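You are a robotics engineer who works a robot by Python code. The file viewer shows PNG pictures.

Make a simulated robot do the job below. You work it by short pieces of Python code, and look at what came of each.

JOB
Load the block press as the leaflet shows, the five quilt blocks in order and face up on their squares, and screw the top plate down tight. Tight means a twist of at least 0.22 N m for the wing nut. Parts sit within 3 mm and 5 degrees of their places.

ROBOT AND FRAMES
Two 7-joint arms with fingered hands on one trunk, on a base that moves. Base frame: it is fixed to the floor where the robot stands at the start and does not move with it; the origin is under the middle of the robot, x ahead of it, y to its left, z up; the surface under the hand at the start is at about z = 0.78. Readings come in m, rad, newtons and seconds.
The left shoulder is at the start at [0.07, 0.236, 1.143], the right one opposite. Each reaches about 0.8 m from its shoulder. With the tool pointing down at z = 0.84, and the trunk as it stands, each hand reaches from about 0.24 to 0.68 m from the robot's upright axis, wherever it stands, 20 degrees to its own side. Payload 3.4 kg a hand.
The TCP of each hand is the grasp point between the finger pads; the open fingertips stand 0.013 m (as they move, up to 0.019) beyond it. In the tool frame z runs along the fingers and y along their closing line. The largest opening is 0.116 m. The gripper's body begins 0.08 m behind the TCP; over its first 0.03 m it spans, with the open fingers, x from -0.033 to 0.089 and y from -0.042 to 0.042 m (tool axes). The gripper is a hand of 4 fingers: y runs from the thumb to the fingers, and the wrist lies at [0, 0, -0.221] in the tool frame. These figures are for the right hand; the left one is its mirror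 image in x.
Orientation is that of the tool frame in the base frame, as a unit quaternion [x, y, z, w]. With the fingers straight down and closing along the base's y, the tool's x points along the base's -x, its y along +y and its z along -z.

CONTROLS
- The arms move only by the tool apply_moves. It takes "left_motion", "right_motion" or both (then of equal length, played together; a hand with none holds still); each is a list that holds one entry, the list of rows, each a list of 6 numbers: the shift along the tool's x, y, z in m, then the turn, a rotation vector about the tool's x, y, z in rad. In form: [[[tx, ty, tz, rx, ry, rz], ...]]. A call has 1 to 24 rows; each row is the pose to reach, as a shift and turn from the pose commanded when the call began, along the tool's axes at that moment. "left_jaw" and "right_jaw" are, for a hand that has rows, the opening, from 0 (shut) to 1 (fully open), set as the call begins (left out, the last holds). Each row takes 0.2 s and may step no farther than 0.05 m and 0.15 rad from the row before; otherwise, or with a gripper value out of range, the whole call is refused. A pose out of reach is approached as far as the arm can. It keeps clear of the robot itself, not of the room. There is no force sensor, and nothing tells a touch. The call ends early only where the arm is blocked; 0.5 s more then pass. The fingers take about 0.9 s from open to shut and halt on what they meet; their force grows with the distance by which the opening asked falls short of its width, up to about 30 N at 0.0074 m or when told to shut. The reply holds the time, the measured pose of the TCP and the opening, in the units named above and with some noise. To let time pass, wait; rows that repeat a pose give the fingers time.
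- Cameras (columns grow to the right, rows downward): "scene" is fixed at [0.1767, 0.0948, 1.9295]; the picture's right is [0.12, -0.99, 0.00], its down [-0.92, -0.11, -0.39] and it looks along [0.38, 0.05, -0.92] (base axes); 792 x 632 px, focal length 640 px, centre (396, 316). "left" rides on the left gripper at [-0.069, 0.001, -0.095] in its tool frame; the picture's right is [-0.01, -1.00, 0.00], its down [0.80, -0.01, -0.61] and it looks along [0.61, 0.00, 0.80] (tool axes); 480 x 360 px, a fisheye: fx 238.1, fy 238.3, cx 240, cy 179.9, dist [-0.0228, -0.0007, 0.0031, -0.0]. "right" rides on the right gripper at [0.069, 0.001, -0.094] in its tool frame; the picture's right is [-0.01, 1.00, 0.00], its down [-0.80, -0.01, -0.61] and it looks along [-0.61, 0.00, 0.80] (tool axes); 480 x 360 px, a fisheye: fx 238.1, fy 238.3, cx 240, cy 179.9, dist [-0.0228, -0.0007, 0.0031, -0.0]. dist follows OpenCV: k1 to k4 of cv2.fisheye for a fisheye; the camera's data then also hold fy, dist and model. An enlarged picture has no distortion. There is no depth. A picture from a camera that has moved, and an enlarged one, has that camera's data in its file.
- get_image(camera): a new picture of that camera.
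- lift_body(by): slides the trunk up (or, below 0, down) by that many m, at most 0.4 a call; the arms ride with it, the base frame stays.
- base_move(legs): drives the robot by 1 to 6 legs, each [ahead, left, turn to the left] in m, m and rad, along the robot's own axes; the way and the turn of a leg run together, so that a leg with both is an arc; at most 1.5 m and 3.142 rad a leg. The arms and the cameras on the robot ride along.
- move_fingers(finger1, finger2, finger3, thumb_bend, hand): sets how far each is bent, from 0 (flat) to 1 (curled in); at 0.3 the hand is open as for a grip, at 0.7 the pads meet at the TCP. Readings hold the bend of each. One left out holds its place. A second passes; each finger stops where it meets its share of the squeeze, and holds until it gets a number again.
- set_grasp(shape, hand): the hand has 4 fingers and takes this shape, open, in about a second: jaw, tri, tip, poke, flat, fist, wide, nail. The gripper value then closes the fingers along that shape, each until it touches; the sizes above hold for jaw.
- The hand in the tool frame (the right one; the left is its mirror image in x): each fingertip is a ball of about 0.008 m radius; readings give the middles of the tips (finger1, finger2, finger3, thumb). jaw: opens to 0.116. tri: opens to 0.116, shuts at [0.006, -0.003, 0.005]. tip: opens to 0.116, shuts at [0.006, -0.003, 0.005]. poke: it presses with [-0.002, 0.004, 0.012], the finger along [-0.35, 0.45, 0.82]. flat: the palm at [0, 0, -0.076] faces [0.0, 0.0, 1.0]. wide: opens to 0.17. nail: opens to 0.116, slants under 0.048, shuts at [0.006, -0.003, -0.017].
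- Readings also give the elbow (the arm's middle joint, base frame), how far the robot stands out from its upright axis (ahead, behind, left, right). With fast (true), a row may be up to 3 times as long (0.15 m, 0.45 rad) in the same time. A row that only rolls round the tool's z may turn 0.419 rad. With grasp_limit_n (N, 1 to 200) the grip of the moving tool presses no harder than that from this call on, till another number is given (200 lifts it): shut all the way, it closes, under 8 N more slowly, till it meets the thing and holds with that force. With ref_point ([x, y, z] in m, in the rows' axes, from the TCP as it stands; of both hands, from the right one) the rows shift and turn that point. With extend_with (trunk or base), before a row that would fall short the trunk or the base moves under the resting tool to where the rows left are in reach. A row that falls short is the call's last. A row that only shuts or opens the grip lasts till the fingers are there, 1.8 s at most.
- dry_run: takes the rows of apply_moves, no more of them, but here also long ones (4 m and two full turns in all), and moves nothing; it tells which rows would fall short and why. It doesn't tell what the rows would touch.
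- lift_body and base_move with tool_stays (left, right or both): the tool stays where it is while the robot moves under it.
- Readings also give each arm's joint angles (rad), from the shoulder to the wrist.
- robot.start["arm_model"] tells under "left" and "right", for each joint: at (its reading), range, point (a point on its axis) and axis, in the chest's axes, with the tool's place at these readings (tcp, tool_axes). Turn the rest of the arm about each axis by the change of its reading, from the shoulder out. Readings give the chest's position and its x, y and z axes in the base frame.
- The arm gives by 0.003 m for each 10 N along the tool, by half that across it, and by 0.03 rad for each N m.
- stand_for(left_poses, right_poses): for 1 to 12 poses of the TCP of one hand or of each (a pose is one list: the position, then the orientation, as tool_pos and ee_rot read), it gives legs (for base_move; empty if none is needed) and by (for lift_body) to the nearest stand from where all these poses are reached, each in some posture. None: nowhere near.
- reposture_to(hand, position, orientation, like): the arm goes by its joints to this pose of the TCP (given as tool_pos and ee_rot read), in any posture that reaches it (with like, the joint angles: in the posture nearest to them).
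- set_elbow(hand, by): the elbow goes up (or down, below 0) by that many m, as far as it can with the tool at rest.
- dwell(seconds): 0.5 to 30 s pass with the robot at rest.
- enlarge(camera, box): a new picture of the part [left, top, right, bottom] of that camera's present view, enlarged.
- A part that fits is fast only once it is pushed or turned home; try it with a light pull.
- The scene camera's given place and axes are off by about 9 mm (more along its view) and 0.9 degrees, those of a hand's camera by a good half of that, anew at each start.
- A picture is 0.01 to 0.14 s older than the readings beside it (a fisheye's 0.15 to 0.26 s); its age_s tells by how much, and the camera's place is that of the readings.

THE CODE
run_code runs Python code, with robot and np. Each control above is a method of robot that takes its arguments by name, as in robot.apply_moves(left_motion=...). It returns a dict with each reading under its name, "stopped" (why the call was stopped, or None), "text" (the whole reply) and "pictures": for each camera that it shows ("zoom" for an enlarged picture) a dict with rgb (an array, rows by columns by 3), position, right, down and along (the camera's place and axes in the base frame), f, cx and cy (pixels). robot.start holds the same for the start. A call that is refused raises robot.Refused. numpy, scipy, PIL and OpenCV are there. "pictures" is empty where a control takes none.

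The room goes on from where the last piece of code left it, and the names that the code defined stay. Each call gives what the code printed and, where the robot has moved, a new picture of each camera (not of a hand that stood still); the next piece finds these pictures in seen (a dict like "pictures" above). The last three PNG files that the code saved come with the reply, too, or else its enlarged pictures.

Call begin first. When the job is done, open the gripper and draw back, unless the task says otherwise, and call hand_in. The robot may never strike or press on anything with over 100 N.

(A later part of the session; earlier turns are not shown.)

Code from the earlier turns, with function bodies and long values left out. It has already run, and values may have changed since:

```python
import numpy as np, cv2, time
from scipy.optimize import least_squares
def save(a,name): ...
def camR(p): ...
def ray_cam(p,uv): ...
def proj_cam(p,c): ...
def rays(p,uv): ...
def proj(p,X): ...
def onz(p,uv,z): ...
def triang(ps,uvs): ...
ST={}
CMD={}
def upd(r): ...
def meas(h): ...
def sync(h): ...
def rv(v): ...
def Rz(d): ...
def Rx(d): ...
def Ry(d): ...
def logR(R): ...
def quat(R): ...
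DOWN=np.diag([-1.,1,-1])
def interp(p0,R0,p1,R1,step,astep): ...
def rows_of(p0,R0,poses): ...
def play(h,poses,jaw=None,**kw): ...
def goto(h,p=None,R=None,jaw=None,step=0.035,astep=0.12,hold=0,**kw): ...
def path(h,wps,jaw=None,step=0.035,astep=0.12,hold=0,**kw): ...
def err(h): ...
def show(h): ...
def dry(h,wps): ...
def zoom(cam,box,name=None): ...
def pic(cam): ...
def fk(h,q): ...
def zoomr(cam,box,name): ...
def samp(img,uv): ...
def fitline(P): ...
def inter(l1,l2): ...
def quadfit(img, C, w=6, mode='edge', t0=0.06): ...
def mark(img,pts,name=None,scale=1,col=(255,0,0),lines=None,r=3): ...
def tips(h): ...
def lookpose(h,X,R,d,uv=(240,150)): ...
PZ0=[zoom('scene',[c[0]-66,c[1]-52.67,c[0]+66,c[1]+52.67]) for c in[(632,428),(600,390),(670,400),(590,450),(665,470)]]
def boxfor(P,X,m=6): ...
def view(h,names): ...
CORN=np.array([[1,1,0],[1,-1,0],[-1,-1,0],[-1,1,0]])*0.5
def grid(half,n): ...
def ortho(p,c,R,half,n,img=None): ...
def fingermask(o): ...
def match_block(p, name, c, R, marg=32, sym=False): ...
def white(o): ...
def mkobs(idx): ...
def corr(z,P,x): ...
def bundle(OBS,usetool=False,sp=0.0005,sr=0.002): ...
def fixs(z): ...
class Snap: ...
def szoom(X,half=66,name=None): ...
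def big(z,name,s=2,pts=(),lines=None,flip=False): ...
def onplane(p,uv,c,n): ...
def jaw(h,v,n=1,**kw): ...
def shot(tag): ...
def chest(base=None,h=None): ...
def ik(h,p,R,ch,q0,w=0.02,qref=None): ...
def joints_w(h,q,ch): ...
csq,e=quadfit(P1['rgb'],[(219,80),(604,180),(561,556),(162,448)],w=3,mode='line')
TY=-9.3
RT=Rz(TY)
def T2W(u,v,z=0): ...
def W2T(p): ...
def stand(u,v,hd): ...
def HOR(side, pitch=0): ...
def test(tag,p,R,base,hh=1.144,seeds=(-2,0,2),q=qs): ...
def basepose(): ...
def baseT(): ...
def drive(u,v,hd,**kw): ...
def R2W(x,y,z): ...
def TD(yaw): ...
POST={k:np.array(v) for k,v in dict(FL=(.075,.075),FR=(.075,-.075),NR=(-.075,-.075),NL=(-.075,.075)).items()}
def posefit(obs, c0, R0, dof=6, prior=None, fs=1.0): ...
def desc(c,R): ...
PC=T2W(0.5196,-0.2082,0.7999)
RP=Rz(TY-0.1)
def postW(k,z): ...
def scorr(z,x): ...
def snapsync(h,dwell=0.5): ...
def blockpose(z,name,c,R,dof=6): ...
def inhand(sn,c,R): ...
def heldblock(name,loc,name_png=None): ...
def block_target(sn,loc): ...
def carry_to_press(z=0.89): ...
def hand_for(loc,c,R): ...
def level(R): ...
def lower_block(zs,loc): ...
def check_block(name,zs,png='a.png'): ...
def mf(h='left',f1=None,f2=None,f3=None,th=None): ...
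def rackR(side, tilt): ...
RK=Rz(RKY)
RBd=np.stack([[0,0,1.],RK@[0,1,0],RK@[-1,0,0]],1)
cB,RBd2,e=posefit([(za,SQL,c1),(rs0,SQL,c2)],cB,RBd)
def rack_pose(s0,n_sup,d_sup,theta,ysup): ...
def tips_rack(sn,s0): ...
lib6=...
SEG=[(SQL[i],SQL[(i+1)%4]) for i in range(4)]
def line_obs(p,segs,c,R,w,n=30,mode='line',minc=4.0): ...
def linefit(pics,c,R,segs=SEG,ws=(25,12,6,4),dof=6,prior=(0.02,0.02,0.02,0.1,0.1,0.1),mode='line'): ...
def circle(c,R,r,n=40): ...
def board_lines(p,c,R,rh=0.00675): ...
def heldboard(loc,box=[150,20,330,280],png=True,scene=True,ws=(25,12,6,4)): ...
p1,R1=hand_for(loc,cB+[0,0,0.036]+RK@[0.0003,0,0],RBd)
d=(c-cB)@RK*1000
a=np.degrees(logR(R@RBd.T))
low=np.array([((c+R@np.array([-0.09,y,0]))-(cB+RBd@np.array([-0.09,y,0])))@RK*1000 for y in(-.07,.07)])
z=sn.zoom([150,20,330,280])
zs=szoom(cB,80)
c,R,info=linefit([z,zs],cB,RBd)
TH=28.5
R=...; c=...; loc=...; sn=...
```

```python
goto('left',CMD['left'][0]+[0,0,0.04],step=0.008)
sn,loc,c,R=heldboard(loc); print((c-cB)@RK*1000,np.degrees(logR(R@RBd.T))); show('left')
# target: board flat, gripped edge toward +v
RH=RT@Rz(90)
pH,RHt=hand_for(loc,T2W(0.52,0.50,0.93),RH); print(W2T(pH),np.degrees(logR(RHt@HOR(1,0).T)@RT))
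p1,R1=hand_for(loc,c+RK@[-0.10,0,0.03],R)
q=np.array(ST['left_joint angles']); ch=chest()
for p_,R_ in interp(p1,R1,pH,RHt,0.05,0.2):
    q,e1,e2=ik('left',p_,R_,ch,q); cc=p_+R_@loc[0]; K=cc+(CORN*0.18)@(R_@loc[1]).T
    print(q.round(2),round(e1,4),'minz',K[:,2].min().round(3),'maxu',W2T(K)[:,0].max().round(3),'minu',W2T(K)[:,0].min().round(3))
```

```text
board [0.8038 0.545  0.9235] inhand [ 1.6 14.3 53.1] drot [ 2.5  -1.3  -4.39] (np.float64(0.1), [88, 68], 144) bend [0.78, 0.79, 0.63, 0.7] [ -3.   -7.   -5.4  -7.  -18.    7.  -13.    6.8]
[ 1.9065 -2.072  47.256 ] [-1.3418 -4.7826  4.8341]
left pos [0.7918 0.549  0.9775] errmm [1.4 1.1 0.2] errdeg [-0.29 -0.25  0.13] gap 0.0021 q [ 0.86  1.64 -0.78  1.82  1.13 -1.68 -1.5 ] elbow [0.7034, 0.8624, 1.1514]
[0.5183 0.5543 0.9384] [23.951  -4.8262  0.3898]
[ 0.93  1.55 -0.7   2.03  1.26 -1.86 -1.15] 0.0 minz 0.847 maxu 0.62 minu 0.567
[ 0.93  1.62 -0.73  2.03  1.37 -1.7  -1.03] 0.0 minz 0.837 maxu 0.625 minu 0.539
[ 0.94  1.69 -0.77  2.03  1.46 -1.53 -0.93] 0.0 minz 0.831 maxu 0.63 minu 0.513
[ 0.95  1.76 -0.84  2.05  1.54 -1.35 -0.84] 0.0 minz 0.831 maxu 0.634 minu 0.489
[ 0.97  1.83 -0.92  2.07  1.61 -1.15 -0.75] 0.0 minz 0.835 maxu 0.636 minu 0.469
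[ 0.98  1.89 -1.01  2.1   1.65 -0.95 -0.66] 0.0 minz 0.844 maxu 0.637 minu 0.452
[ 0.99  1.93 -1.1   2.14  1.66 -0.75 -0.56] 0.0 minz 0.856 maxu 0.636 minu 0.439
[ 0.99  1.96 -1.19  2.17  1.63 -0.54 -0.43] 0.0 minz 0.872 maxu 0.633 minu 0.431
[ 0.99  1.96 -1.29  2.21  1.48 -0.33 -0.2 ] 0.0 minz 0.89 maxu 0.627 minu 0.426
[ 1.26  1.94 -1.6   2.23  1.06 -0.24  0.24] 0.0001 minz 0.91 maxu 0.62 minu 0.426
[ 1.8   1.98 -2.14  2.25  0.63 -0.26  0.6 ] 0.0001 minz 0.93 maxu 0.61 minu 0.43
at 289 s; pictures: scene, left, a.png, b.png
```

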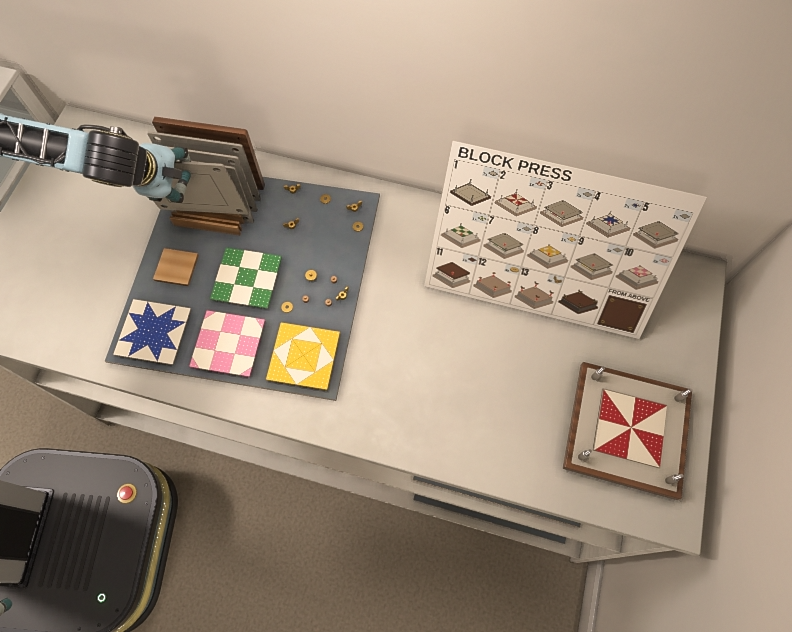

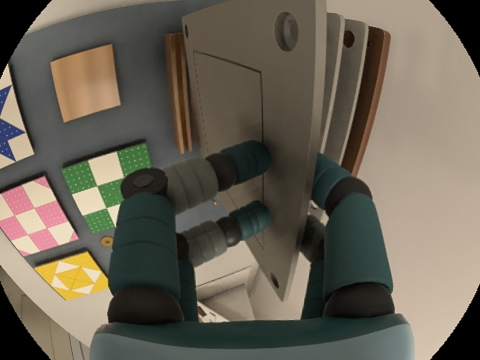

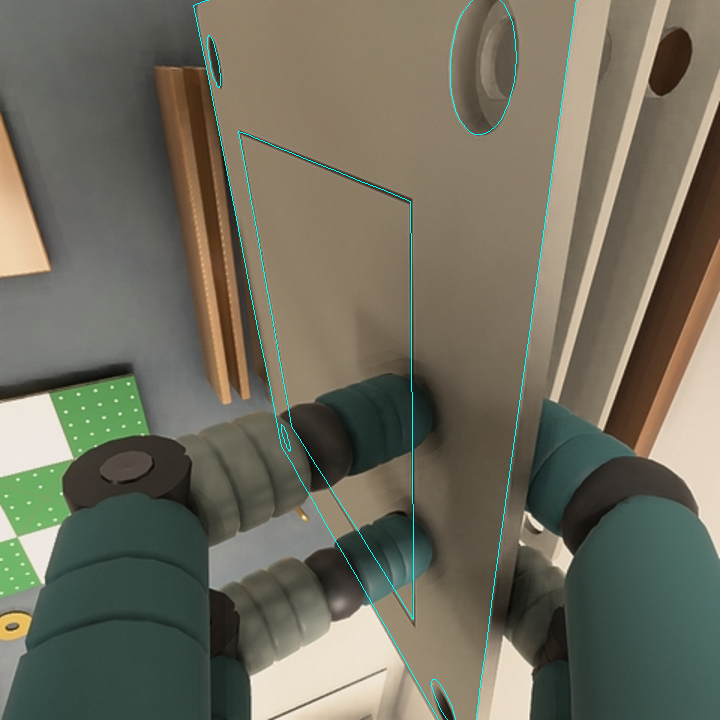

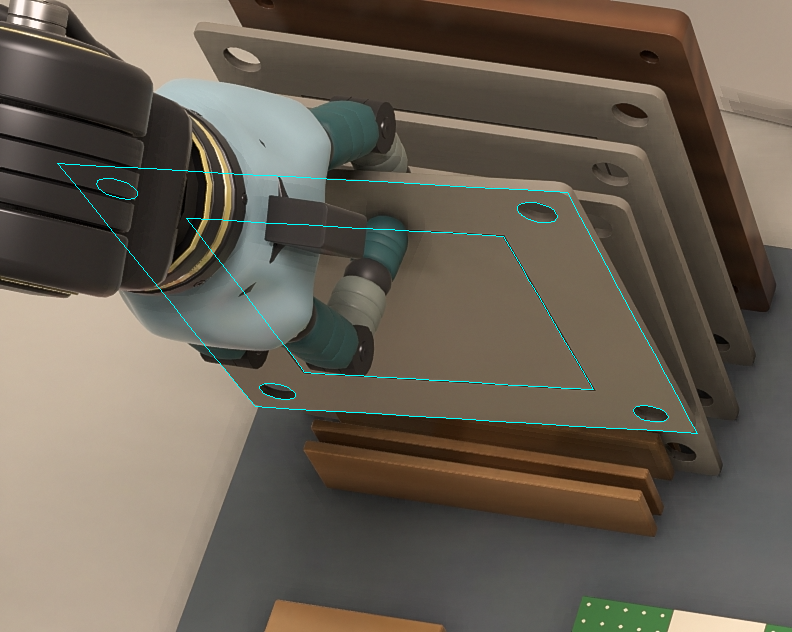

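```python
CMD['left']=(sn.pt,sn.Rt)
def boardgo(loc,wps,**kw): return path('left',[hand_for(loc,np.array(c_),R_) for c_,R_ in wps],**kw)
RH=RT@Rz(90)
def between(Ra,Rb,f): return Ra@rv(f*logR(Ra.T@Rb))
boardgo(loc,[(c+RK@[-0.03,0,0.01],R),(T2W(0.56,0.57,0.95),R)],step=0.02,astep=0.08)
Rhang=R
drive(0.04,0.52,-80)
boardgo(loc,[(T2W(0.53,0.13,0.925),between(Rhang,RH,0.55))],step=0.02,astep=0.08); show('left')
sn,loc,c,R=heldboard(loc,scene=True); print(desc(c,R@Rz(-90)))
```

```text
base T [  0.0426   0.5191 -79.2789] out [0.508, 0.263, 0.547, 0.521]
left pos [0.5569 0.0793 0.9656] errmm [-0.6  1.2  0.8] errdeg [-0.19 -0.41  0.06] gap 0.0025 q [ 1.23  1.85 -1.26  2.16  1.52 -0.98 -0.57] elbow [0.6335, 0.4913, 1.1732]
board [0.5448 0.0437 0.9259] inhand [ 1.9 13.1 52. ] drot [ 0.24  0.02 -0.09] (np.float64(0.34), [86, 108], 143) bend [0.78, 0.8, 0.62, 0.7] [ -3.   -7.   -6.8  -8.4 -18.    7.  -13.    6.8]
T [0.5306 0.1312 0.9259] tilt/yaw(deg) [ 34.83 -29.57 -26.05]
at 299 s; pictures: scene, right, left, a.png, b.png
```

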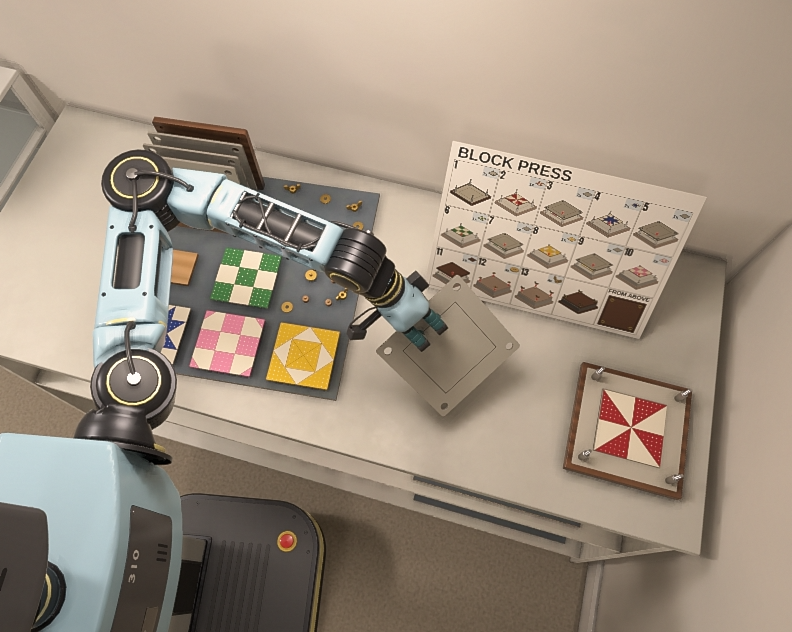

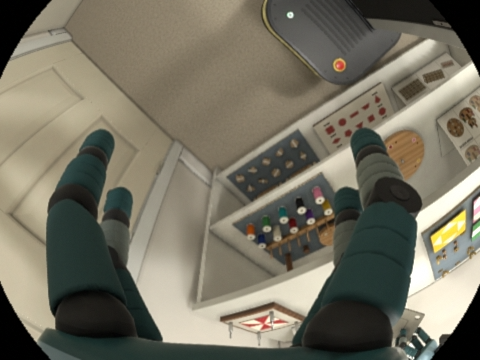

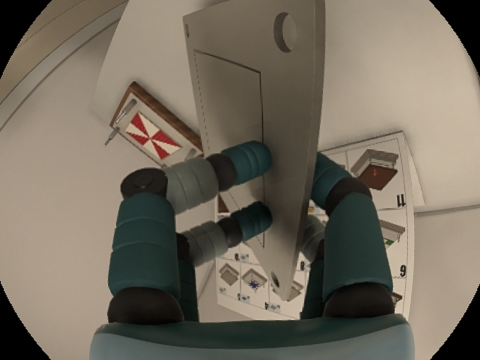

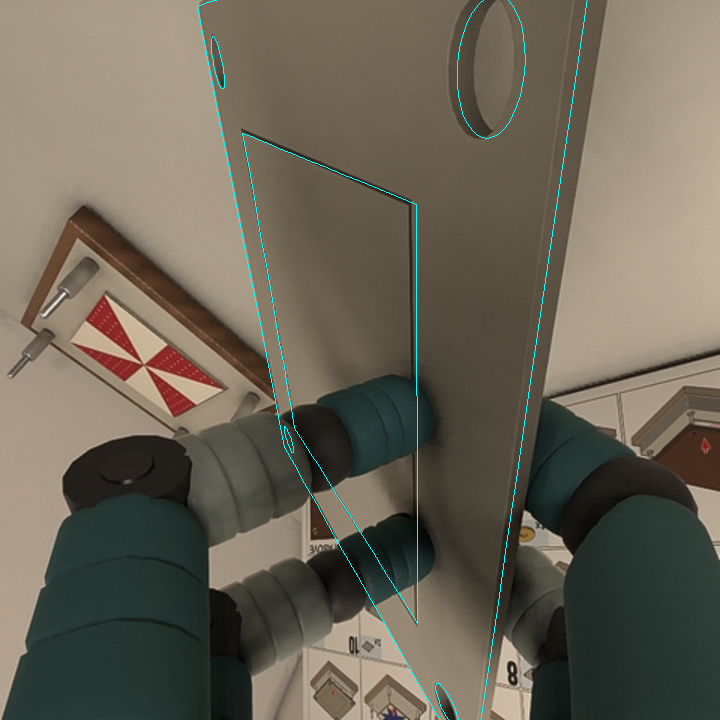

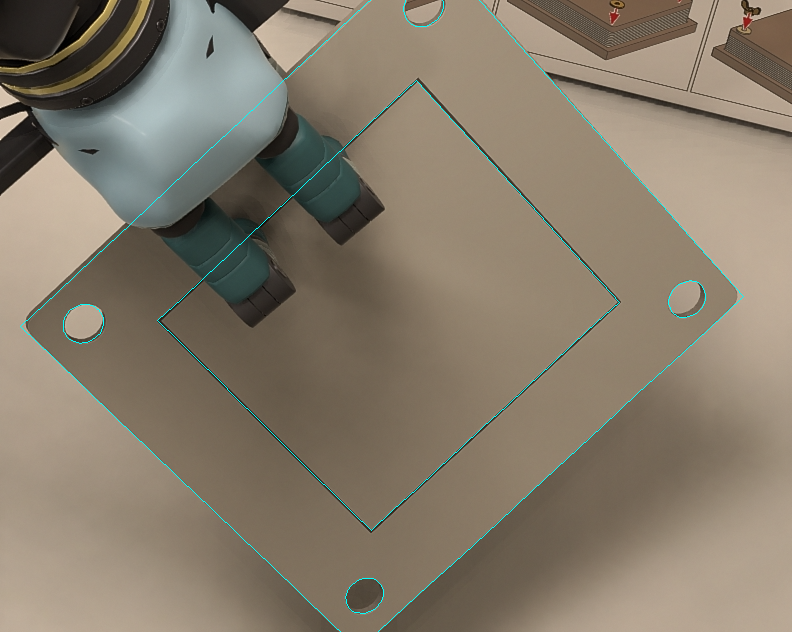

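```python
r=upd(robot.lift_body(by=-0.14,tool_stays='left')); sync('right'); sn=snapsync('left'); show('left'); print(ST['chest position'])
boardgo(loc,[(T2W(0.52,0.04,0.89),RH)],step=0.02,astep=0.08); show('left')
lib7=r'''
def linefit2(pics,c,R,segs=SEG,ws=(25,12,6,4),prior=(0.02,0.02,0.02,0.1,0.1,0.1),sp=0.0006,sr=0.001):
    # pics: list of (picture, group); group None = fixed camera, else each group has its own small pose error
    c0,R0=c.copy(),R.copy(); gs=sorted({g for p,g in pics if g is not None}); x=np.zeros(6+6*len(gs))
    def pose(x,g):
        cc,RR=c0+x[:3],rv(x[3:6])@R0
        if g is not None:
            y=x[6+6*gs.index(g):][:6]; cc=cc+y[:3]; RR=rv(y[3:])@RR
        return cc,RR
    pr=np.r_[prior,([sp]*3+[sr]*3)*len(gs)]
    for w in ws:
        O=[(p,g,line_obs(p,segs,*pose(x,g),w)) for p,g in pics]
        O=[(p,g,np.array([o[0] for o in ob]),np.array([o[1] for o in ob]),np.array([o[2] for o in ob])) for p,g,ob in O if len(ob)>3]
        fs=max(0.4,w/8)
        def raw(x):
            r=[]
            for p,g,L,uv,nn in O:
                cc,RR=pose(x,g); r.append(((proj(p,L@RR.T+cc)-uv)*nn).sum(1))
            return np.concatenate(r)
        def f(x):
            r=raw(x); return np.r_[np.sign(r)*fs*np.sqrt(np.log1p((r/fs)**2)),x/pr*0.7]
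        s=least_squares(f,x,x_scale=0.001); x=s.x
    r=raw(x)
    return pose(x,None),[pose(x,g) for g in gs],(float(np.median(np.abs(r)).round(2)),[len(o[2]) for o in O],int((np.abs(r)<1).sum()),(x[6:9]*1000).round(1))
'''
open('lib7.py','w').write(lib7); exec(lib7)
def heldboard(loc,box=[150,20,330,280],png=True,ws=(25,12,6,4)):
    sn=Snap('left'); c=sn.pt+sn.Rt@loc[0]; R=sn.Rt@loc[1]
    ps=[(sn.zoom(box),0),(szoom(c,80),None)]
    (c,R),hp,info=linefit2(ps,c,R,ws=ws); l=inhand(sn,*hp[0])
    print('board d(mm)',(W2T(c-PC)*1000).round(2),'rot',np.degrees(logR(RP.T@R@Rz(-90))).round(2),'inhand',(l[0]*1000).round(1),'drot',np.degrees(logR(l[1]@loc[1].T)).round(2),info,(sn.tips[:,1:]*1000).ravel())
    if png:
        big(ps[0][0],'a.png',1.5,lines=board_lines(ps[0][0],*hp[0])); big(ps[1][0],'b.png',1,lines=board_lines(ps[1][0],c,R))
    return sn,l,c,R
for i in range(2):
    sn,loc,c,R=heldboard(loc); upd(robot.dwell(seconds=2))
```

```text
left pos [0.5571 0.0789 0.9655] errmm [0.  0.6 0.6] errdeg [ 0.08 -0.13  0.14] gap 0.0025 q [ 1.43  1.72 -0.96  2.03  1.69 -1.45 -0.59] elbow [0.6356, 0.4633, 1.0313]
[0.125, 0.5045, 1.0106]
left pos [0.526  0.0084 0.8992] errmm [-0.2  0.4  0.4] errdeg [ 0.05  0.22 -0.04] gap 0.0026 q [ 1.36  1.88 -1.47  2.26  0.97 -0.36  0.55] elbow [0.6305, 0.5019, 1.0253]
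board d(mm) [  0.12 247.99  90.99] rot [0.51 0.95 0.04] inhand [ 1.3 13.4 51.6] drot [ 0.49 -0.49 -0.6 ] (0.04, [87, 115], 196, array([-0.2,  0.4, -1.3])) [ -4.3  -6.8  -7.7  -9.  -18.    7.  -13.    6.8]
board d(mm) [  0.19 248.03  90.94] rot [0.52 0.94 0.05] inhand [ 1.3 13.4 51.7] drot [-0.    0.    0.01] (0.04, [86, 115], 196, array([-0.3,  0.5, -1.2])) [ -4.3  -6.8  -7.7  -9.  -18.    7.  -13.    6.8]
at 310 s; pictures: scene, right, left, a.png, b.png
```

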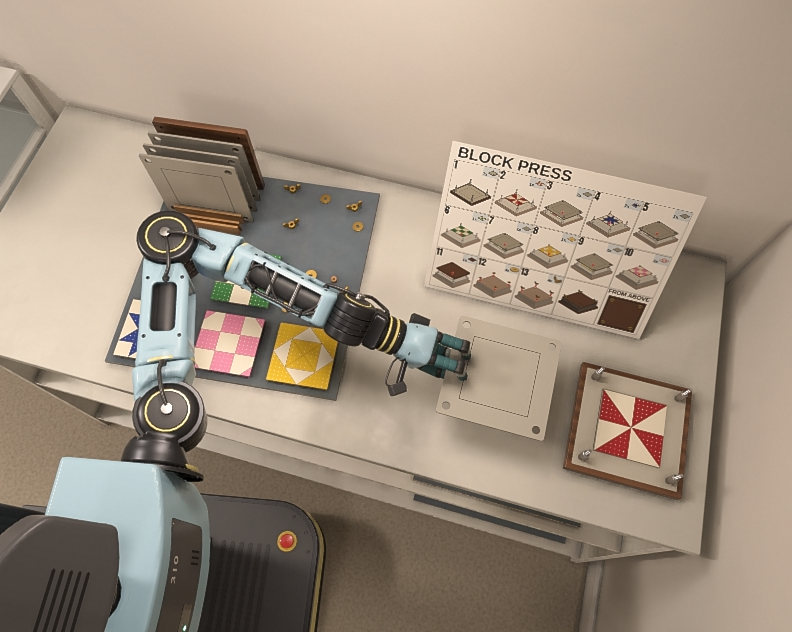

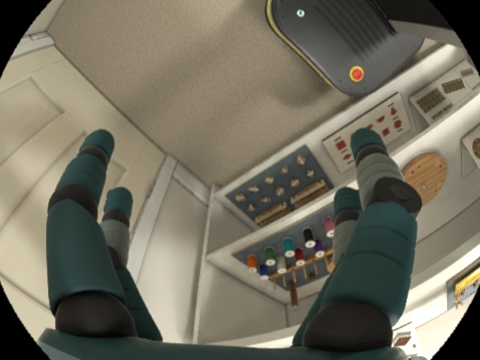

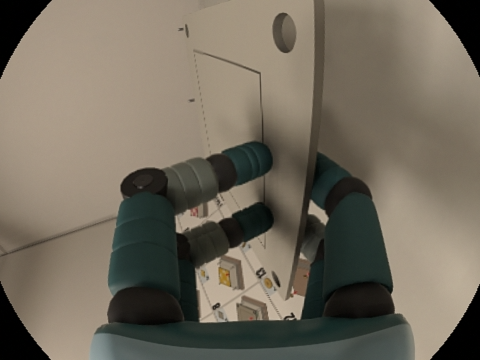

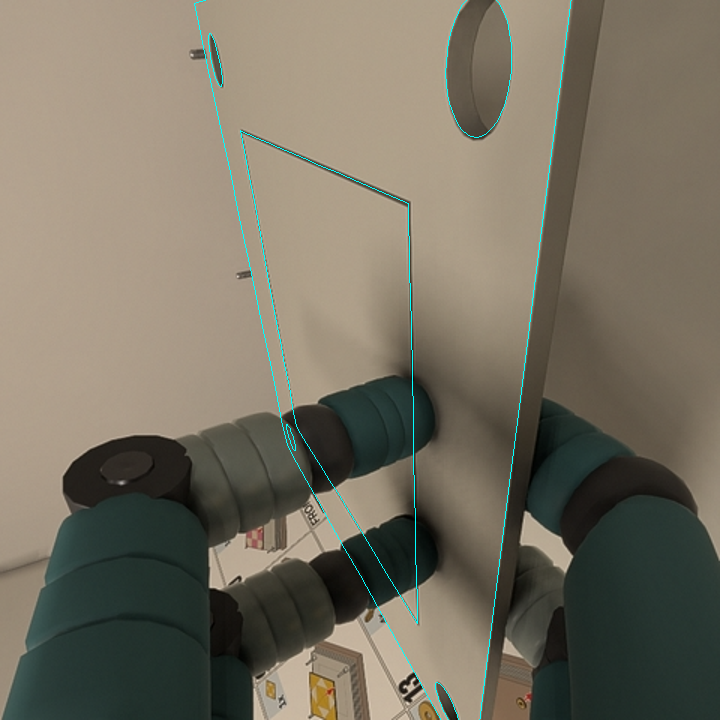

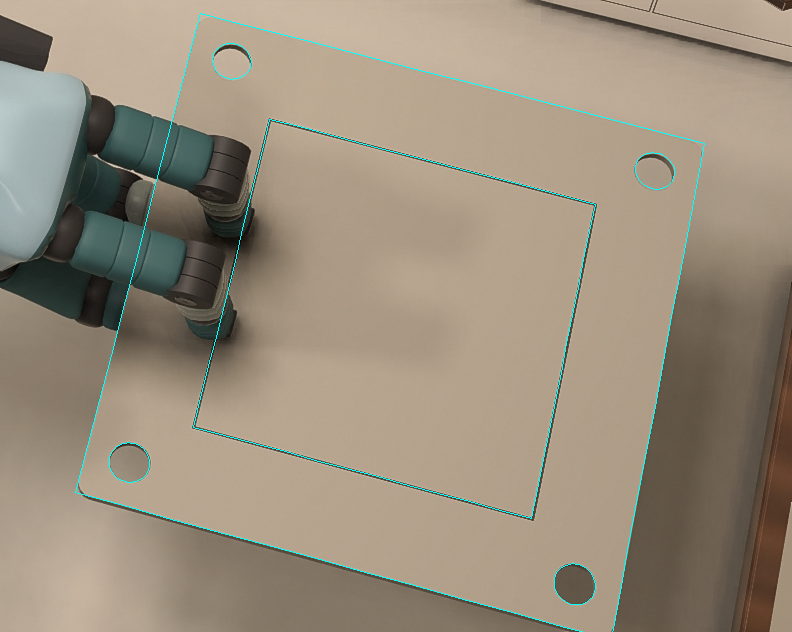

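```python
drive(0.04,0.44,-80)
P1=fixs(PZ0[0])
(c_,R_),_,info=linefit2([(P1,None)],PC,RP,ws=(6,4)); print(W2T(c_-PC)*1000,np.degrees(logR(RP.T@R_)),info)
for sz in(0.1146,0.115):
    print(sz,desc(*posefit([(P1,CORN*sz,csq)],PC,RP,4)[:2]))
ROBS=Rz(TY-22)@Ry(-48)@DOWN
POBS=T2W(0.27,-0.105,0.84)
show('right')
wp=[(T2W(0.10,0.02,0.90),Rz(TY-30)@Ry(-20)@DOWN),(POBS,ROBS)]
print(dry('right',wp))
q=np.array(ST['right_joint angles'])
for p_,R_ in wp:
    q,e1,e2=ik('right',p_,R_,chest(),q); print(q.round(2),e1,W2T(joints_w('right',q,chest())[[3,5]]).round(2))
```

```text
base T [  0.0388   0.4425 -79.2732] out [0.52, 0.263, 0.567, 0.52]
[-1.1341  0.9666  3.2171] [0.0092 0.2642 0.1342] (0.01, [120], 120, array([], dtype=float64))
0.1146 T [ 0.5186 -0.2073  0.8028] tilt/yaw(deg) [0.   0.   0.08]
0.115 T [ 0.5198 -0.2085  0.7989] tilt/yaw(deg) [0.   0.   0.08]
right pos [-0.0517  0.0946  0.8188] errmm [0. 0. 0.] errdeg [0. 0. 0.] gap 0.1159 q [ 1.52  1.04 -1.4   2.37 -1.5   1.68  2.21] elbow [-0.3397, 0.1838, 1.0047]
every row is in reach
right fingertips at the last pose, as now bent (base frame): [[0.276, -0.089, 0.822], [0.297, -0.102, 0.85], [0.228, -0.214, 0.85], [0.207, -0.201, 0.821]]
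[ 1.63  0.58 -1.31  2.   -1.59  1.52  2.14] 1.2659933845824215e-05 [[-0.26  0.07  1.03]
 [ 0.03  0.06  1.11]]
[ 1.4   0.24 -1.41  1.4  -1.89  0.83  1.75] 2.4884803874773396e-05 [[-0.17  0.06  0.97]
 [ 0.12 -0.04  0.99]]
at 312 s; pictures: scene, right, left
```

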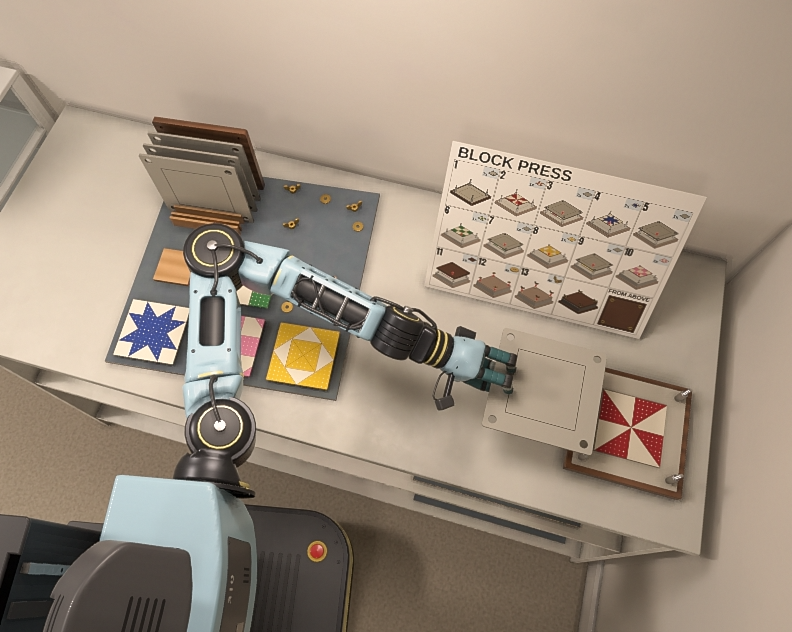

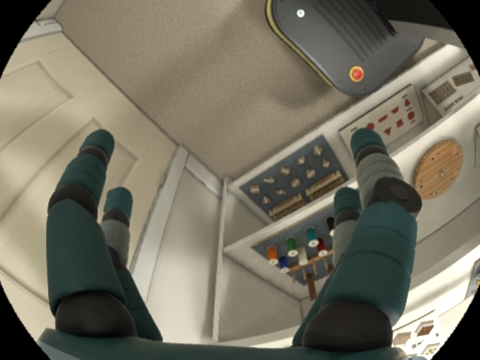

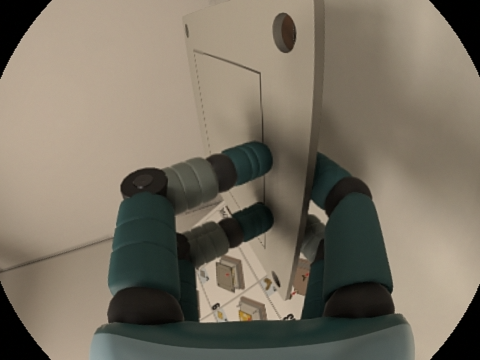

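```python
SQL=CORN*0.1149; SEG=[(SQL[i],SQL[(i+1)%4]) for i in range(4)]
exec(lib6.replace('0.1146','0.1149')); exec(lib7)
RP=Rz(TY-0.03); RH=RP@Rz(90)
path('right',wp); show('right')
sn,loc,c,R=heldboard(loc,png=False); CMD['left']=(sn.pt,sn.Rt)
boardgo(loc,[(PC+[0,0,0.088],RH),(PC+[0,0,0.068],RH)],step=0.02); show('left')
sn,loc,c,R=heldboard(loc)
so=Snap('right'); zo=so.at(PC+T2W(0,0.02,0.04),75)
def post_lines(p):
    L=[]
    for k in POST:
        L+=[proj(p,circle(postW(k,0.8547),np.eye(3),0.003)),proj(p,circle(postW(k,0.8295),np.eye(3),0.006))]
    return L
big(zo,'c.png',2,lines=board_lines(zo,c,R)[4:8]+post_lines(zo),flip=True)
```

```text
right pos [ 0.2485 -0.1507  0.8406] errmm [-1.  -3.4  0.6] errdeg [ 0.17 -0.12 -0.24] gap 0.1159 q [ 1.35  0.25 -1.36  1.41 -1.93  0.86  1.74] elbow [-0.1587, 0.0847, 0.9584]
board d(mm) [ -0.96 169.4   89.43] rot [ 0.59  1.07 -0.01] inhand [ 1.5 13.4 52.1] drot [ 0.    0.06 -0.07] (0.1, [86, 102], 185, array([-1.1,  0.4, -0.2])) [ -4.3  -6.8  -7.7  -9.  -18.    7.  -13.    6.8]
left pos [ 0.4864 -0.2367  0.8769] errmm [ 0.5 -0.   0.9] errdeg [-0.08 -0.12  0.3 ] gap 0.0027 q [ 1.33  1.24 -1.44  1.66  0.82 -0.41  0.62] elbow [0.5988, 0.2568, 0.9943]
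board d(mm) [ 1.89 -0.1  69.28] rot [-0.18  0.    0.26] inhand [ 1.5 13.4 52. ] drot [-0.08 -0.1  -0.07] (0.11, [88, 106], 189, array([-0.6,  0.4,  0.2])) [ -4.3  -7.5  -7.7  -9.  -18.    7.  -13.    6.8]
at 319 s; pictures: scene, right, left, a.png, b.png, c.png
```

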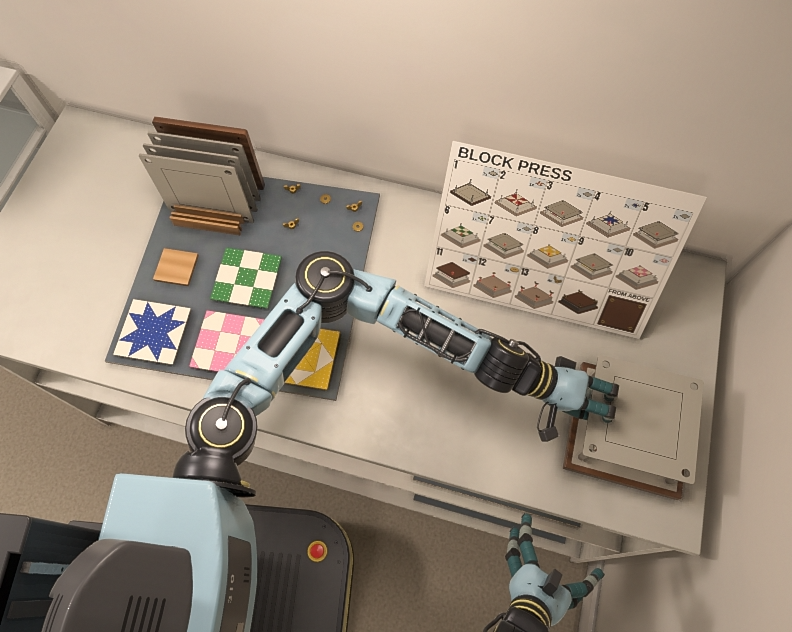

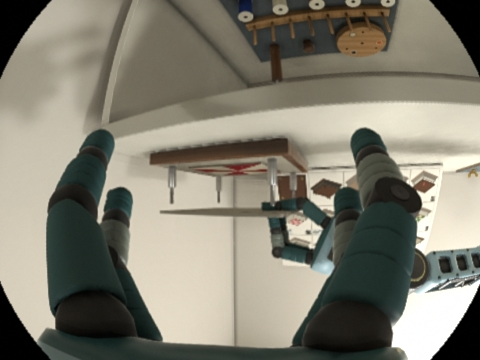

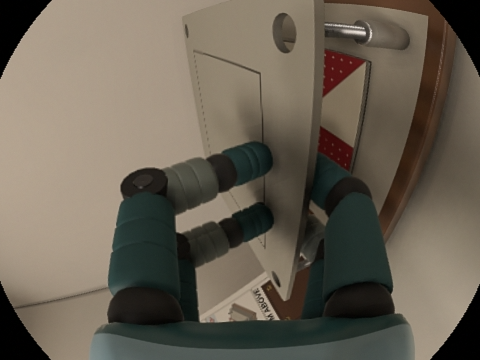

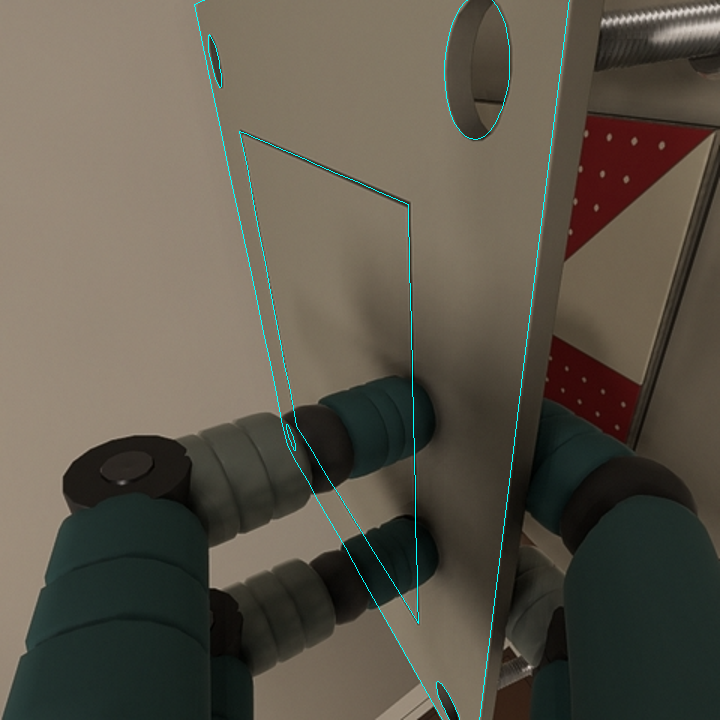

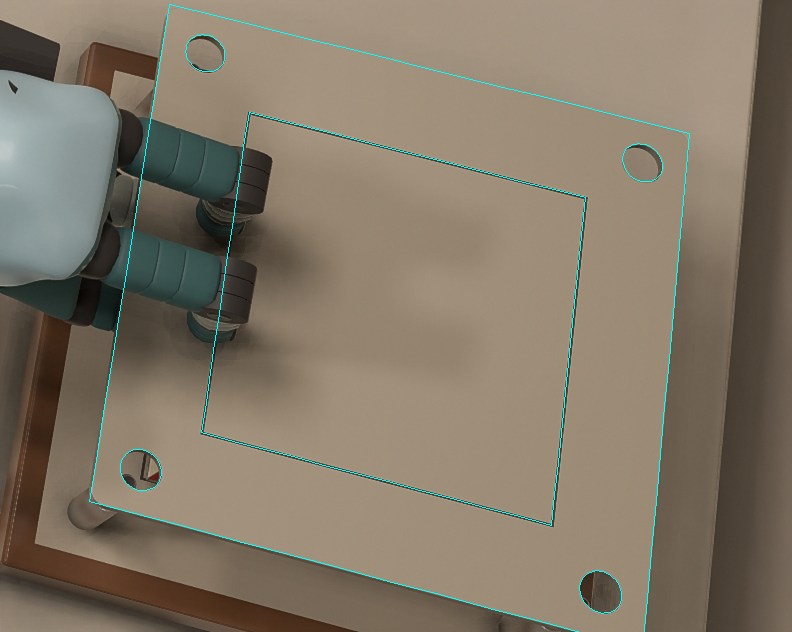

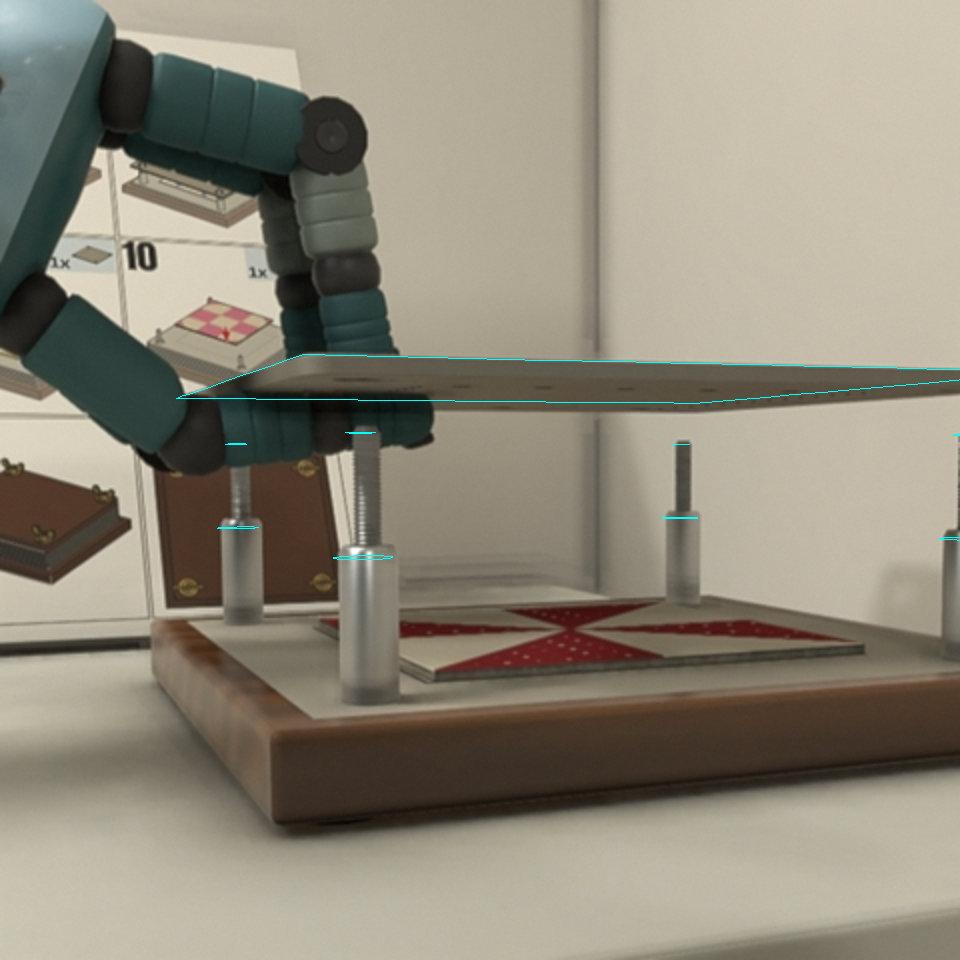

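```python
def board_correct(c,R,ct,Rt,**kw):
    # shift the commanded hand pose so that the board goes from (c,R) to (ct,Rt)
    p0,R0=CMD['left']; D=Rt@R.T
    return goto('left',ct+D@(p0-c),D@R0,**kw)
board_correct(c,R,PC+[0,0,0.063],RH)
goto('left',CMD['left'][0]-[0,0,0.024],step=0.006)
sn,loc,c,R=heldboard(loc,ws=(10,6,4))
for i in range(2):
    if np.abs(W2T(c-PC)[:2]).max()<0.00035 and abs(logR(RH.T@R)[2])<0.002: break
    board_correct(c,R,PC+[0,0,0.039],RH,hold=1)
    sn,loc,c,R=heldboard(loc,ws=(10,6,4))
zo=so.at(PC+T2W(0,0.02,0.04),75); big(zo,'c.png',2,flip=True)
```

```text
board d(mm) [-1.07 -0.2  38.88] rot [-0.1   0.02 -0.23] inhand [ 1.5 13.4 52. ] drot [-0.01 -0.01  0.01] (0.09, [87, 105], 188, array([0.3, 0.3, 0.2])) [ -4.3  -7.5  -7.7  -9.  -18.    7.  -13.    6.8]
board d(mm) [ 0.91 -0.06 39.39] rot [0.08 0.12 0.26] inhand [ 1.5 13.4 51.6] drot [ 0.04  0.   -0.02] (0.1, [86, 104], 187, array([-0.4, -0.1,  0.2])) [ -4.3  -7.5  -7.7  -9.  -18.    7.  -13.    6.8]
board d(mm) [-0.8   0.25 38.55] rot [ 0.18  0.13 -0.25] inhand [ 1.6 13.4 52.3] drot [-0.09  0.01  0.05] (0.08, [86, 104], 186, array([-0.2,  0.5, -0.2])) [ -4.3  -7.5  -7.7  -9.  -18.    7.  -13.    6.8]
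at 324 s; pictures: scene, left, a.png, b.png, c.png
```

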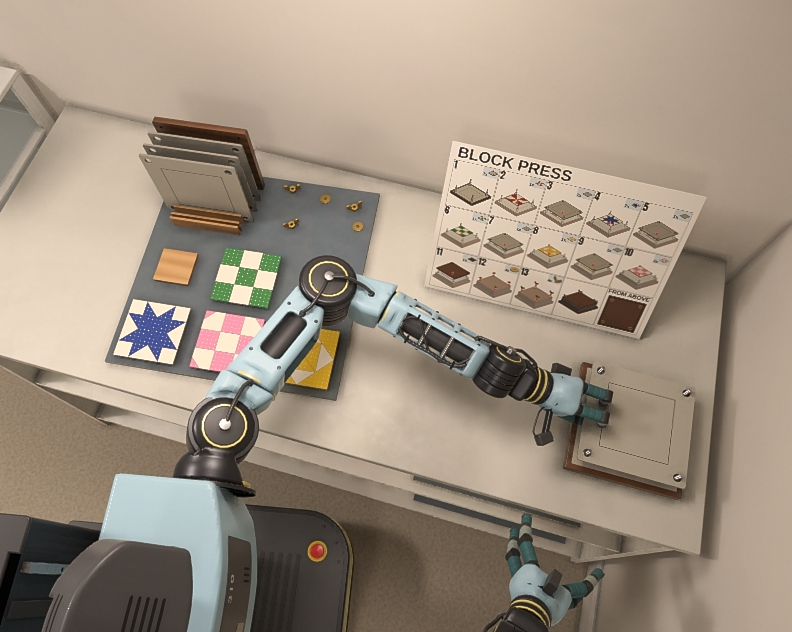

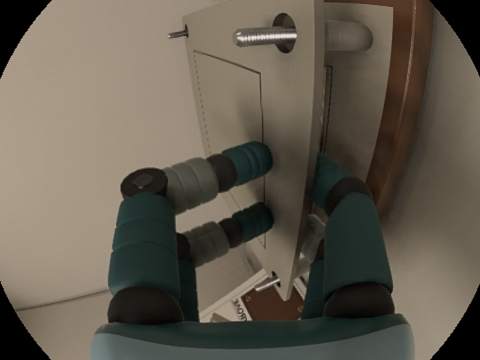

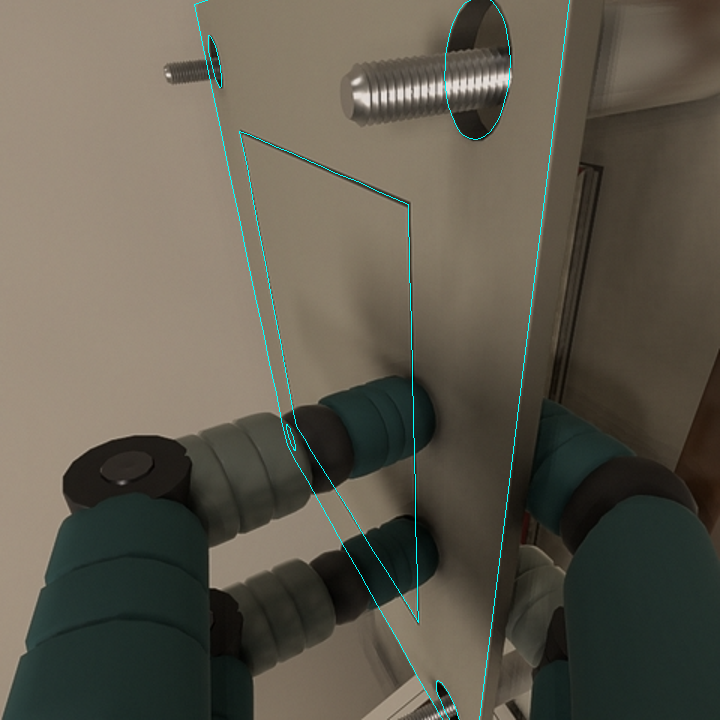

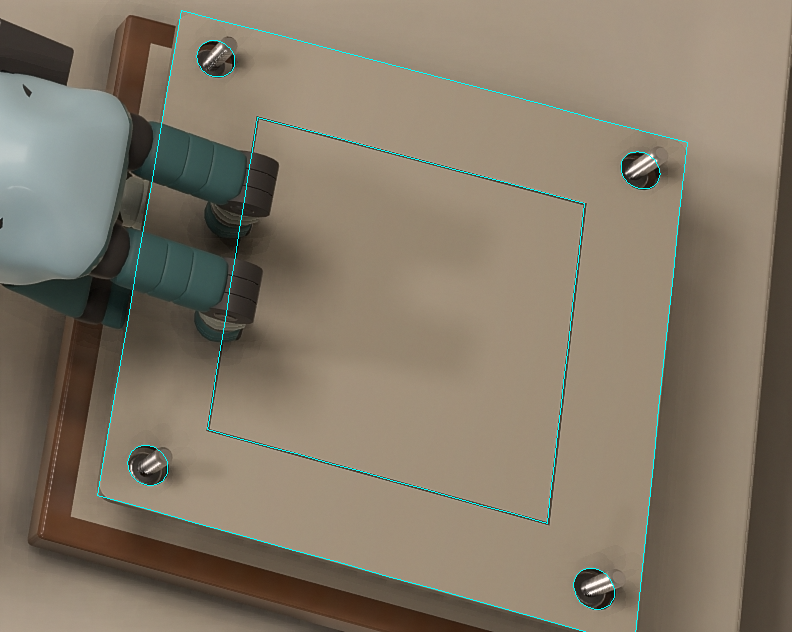

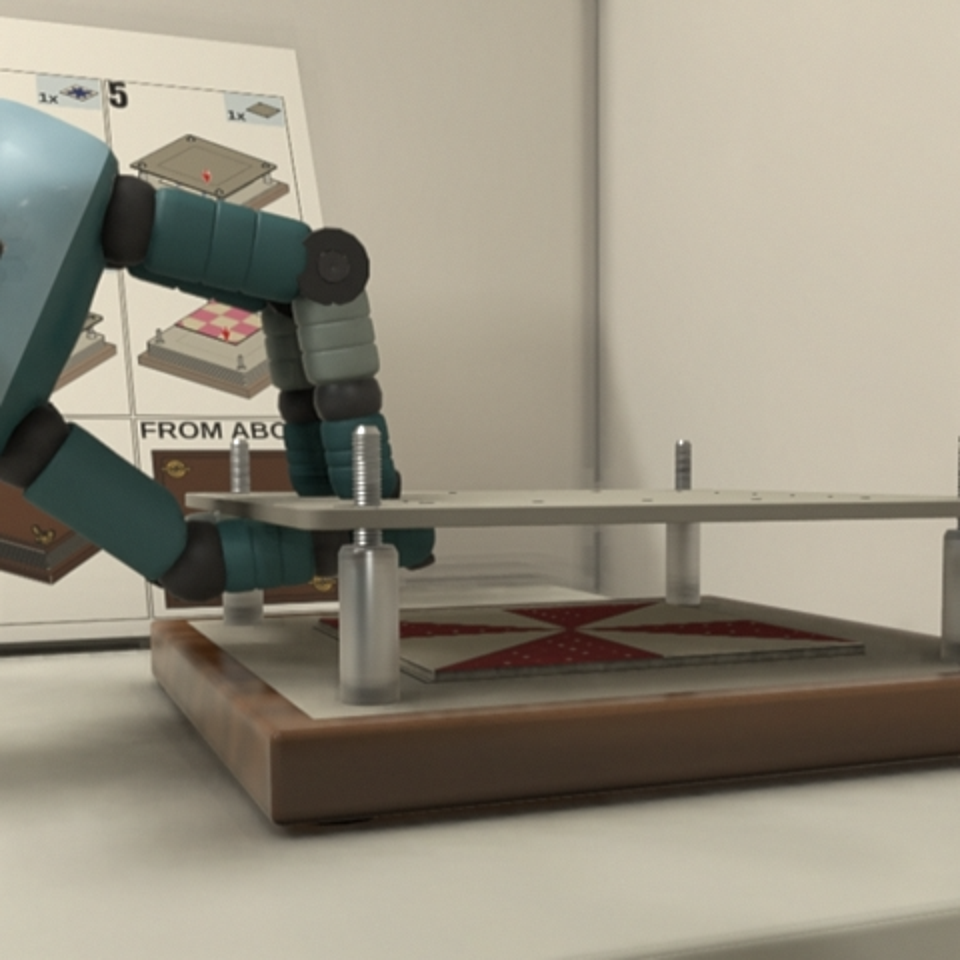

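```python
def hole_err(c,R):
    return np.array([W2T(c+R@Rz(-90)@np.r_[POST[k],0]-postW(k,0))[:2] for k in POST])*1000
def half_correct(c,R,ct,Rt,g=0.5,gr=0.5,**kw):
    return board_correct(c,R,c+(ct-c)*g,between(R,Rt,gr),**kw)
for i in range(3):
    half_correct(c,R,PC+[0,0,0.039],RH,hold=1)
    sn,loc,c,R=heldboard(loc,ws=(10,6,4),png=False); print(hole_err(c,R).round(2).ravel()); show('left')
    if np.abs(hole_err(c,R)).max()<0.45: break
```

```text
board d(mm) [ 0.07  0.43 38.95] rot [-0.07 -0.33 -0.25] inhand [ 1.5 13.4 51.9] drot [ 0.06 -0.02 -0.01] (0.06, [87, 103], 187, array([0.1, 0.2, 0.2])) [ -4.3  -7.5  -7.7  -9.  -18.    7.  -13.    6.8]
[ 0.41  0.09 -0.26  0.09 -0.26  0.76  0.41  0.76]
left pos [ 0.486 -0.237  0.848] errmm [ 1.2 -0.7  2.3] errdeg [-0.15 -0.22 -0.01] gap 0.0027 q [ 1.25  1.23 -1.42  1.64  0.72 -0.36  0.69] elbow [0.5992, 0.2554, 0.9855]
board d(mm) [ 0.35  0.21 38.8 ] rot [-0.01  0.2   0.24] inhand [ 1.5 13.4 51.7] drot [ 0.02  0.03 -0.06] (0.13, [86, 105], 187, array([0. , 0.1, 0.5])) [ -4.3  -7.5  -7.7  -9.  -18.    7.  -13.    6.8]
[ 0.04  0.52  0.66  0.52  0.66 -0.11  0.04 -0.11]
left pos [ 0.4859 -0.2373  0.8477] errmm [ 1.3 -0.8  1.9] errdeg [-0.14 -0.06  0.35] gap 0.0027 q [ 1.24  1.22 -1.41  1.64  0.7  -0.37  0.71] elbow [0.5985, 0.255, 0.9826]
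board d(mm) [ 0.33 -0.11 39.34] rot [0.02 0.2  0.25] inhand [ 1.5 13.4 51.6] drot [-0.01 -0.02  0.02] (0.11, [86, 103], 186, array([ 0.1, -0.2,  0.3])) [ -4.3  -7.5  -7.7  -9.  -18.    7.  -13.    6.8]
[-0.    0.22  0.65  0.22  0.66 -0.43 -0.   -0.44]
left pos [ 0.4857 -0.2375  0.8484] errmm [ 1.2 -0.9  2.5] errdeg [-0.13  0.04  0.47] gap 0.0027 q [ 1.24  1.22 -1.41  1.64  0.71 -0.37  0.71] elbow [0.5962, 0.2569, 0.9833]
at 327 s; pictures: scene, 579_zoom.png, 583_zoom.png, 584_zoom.png
```

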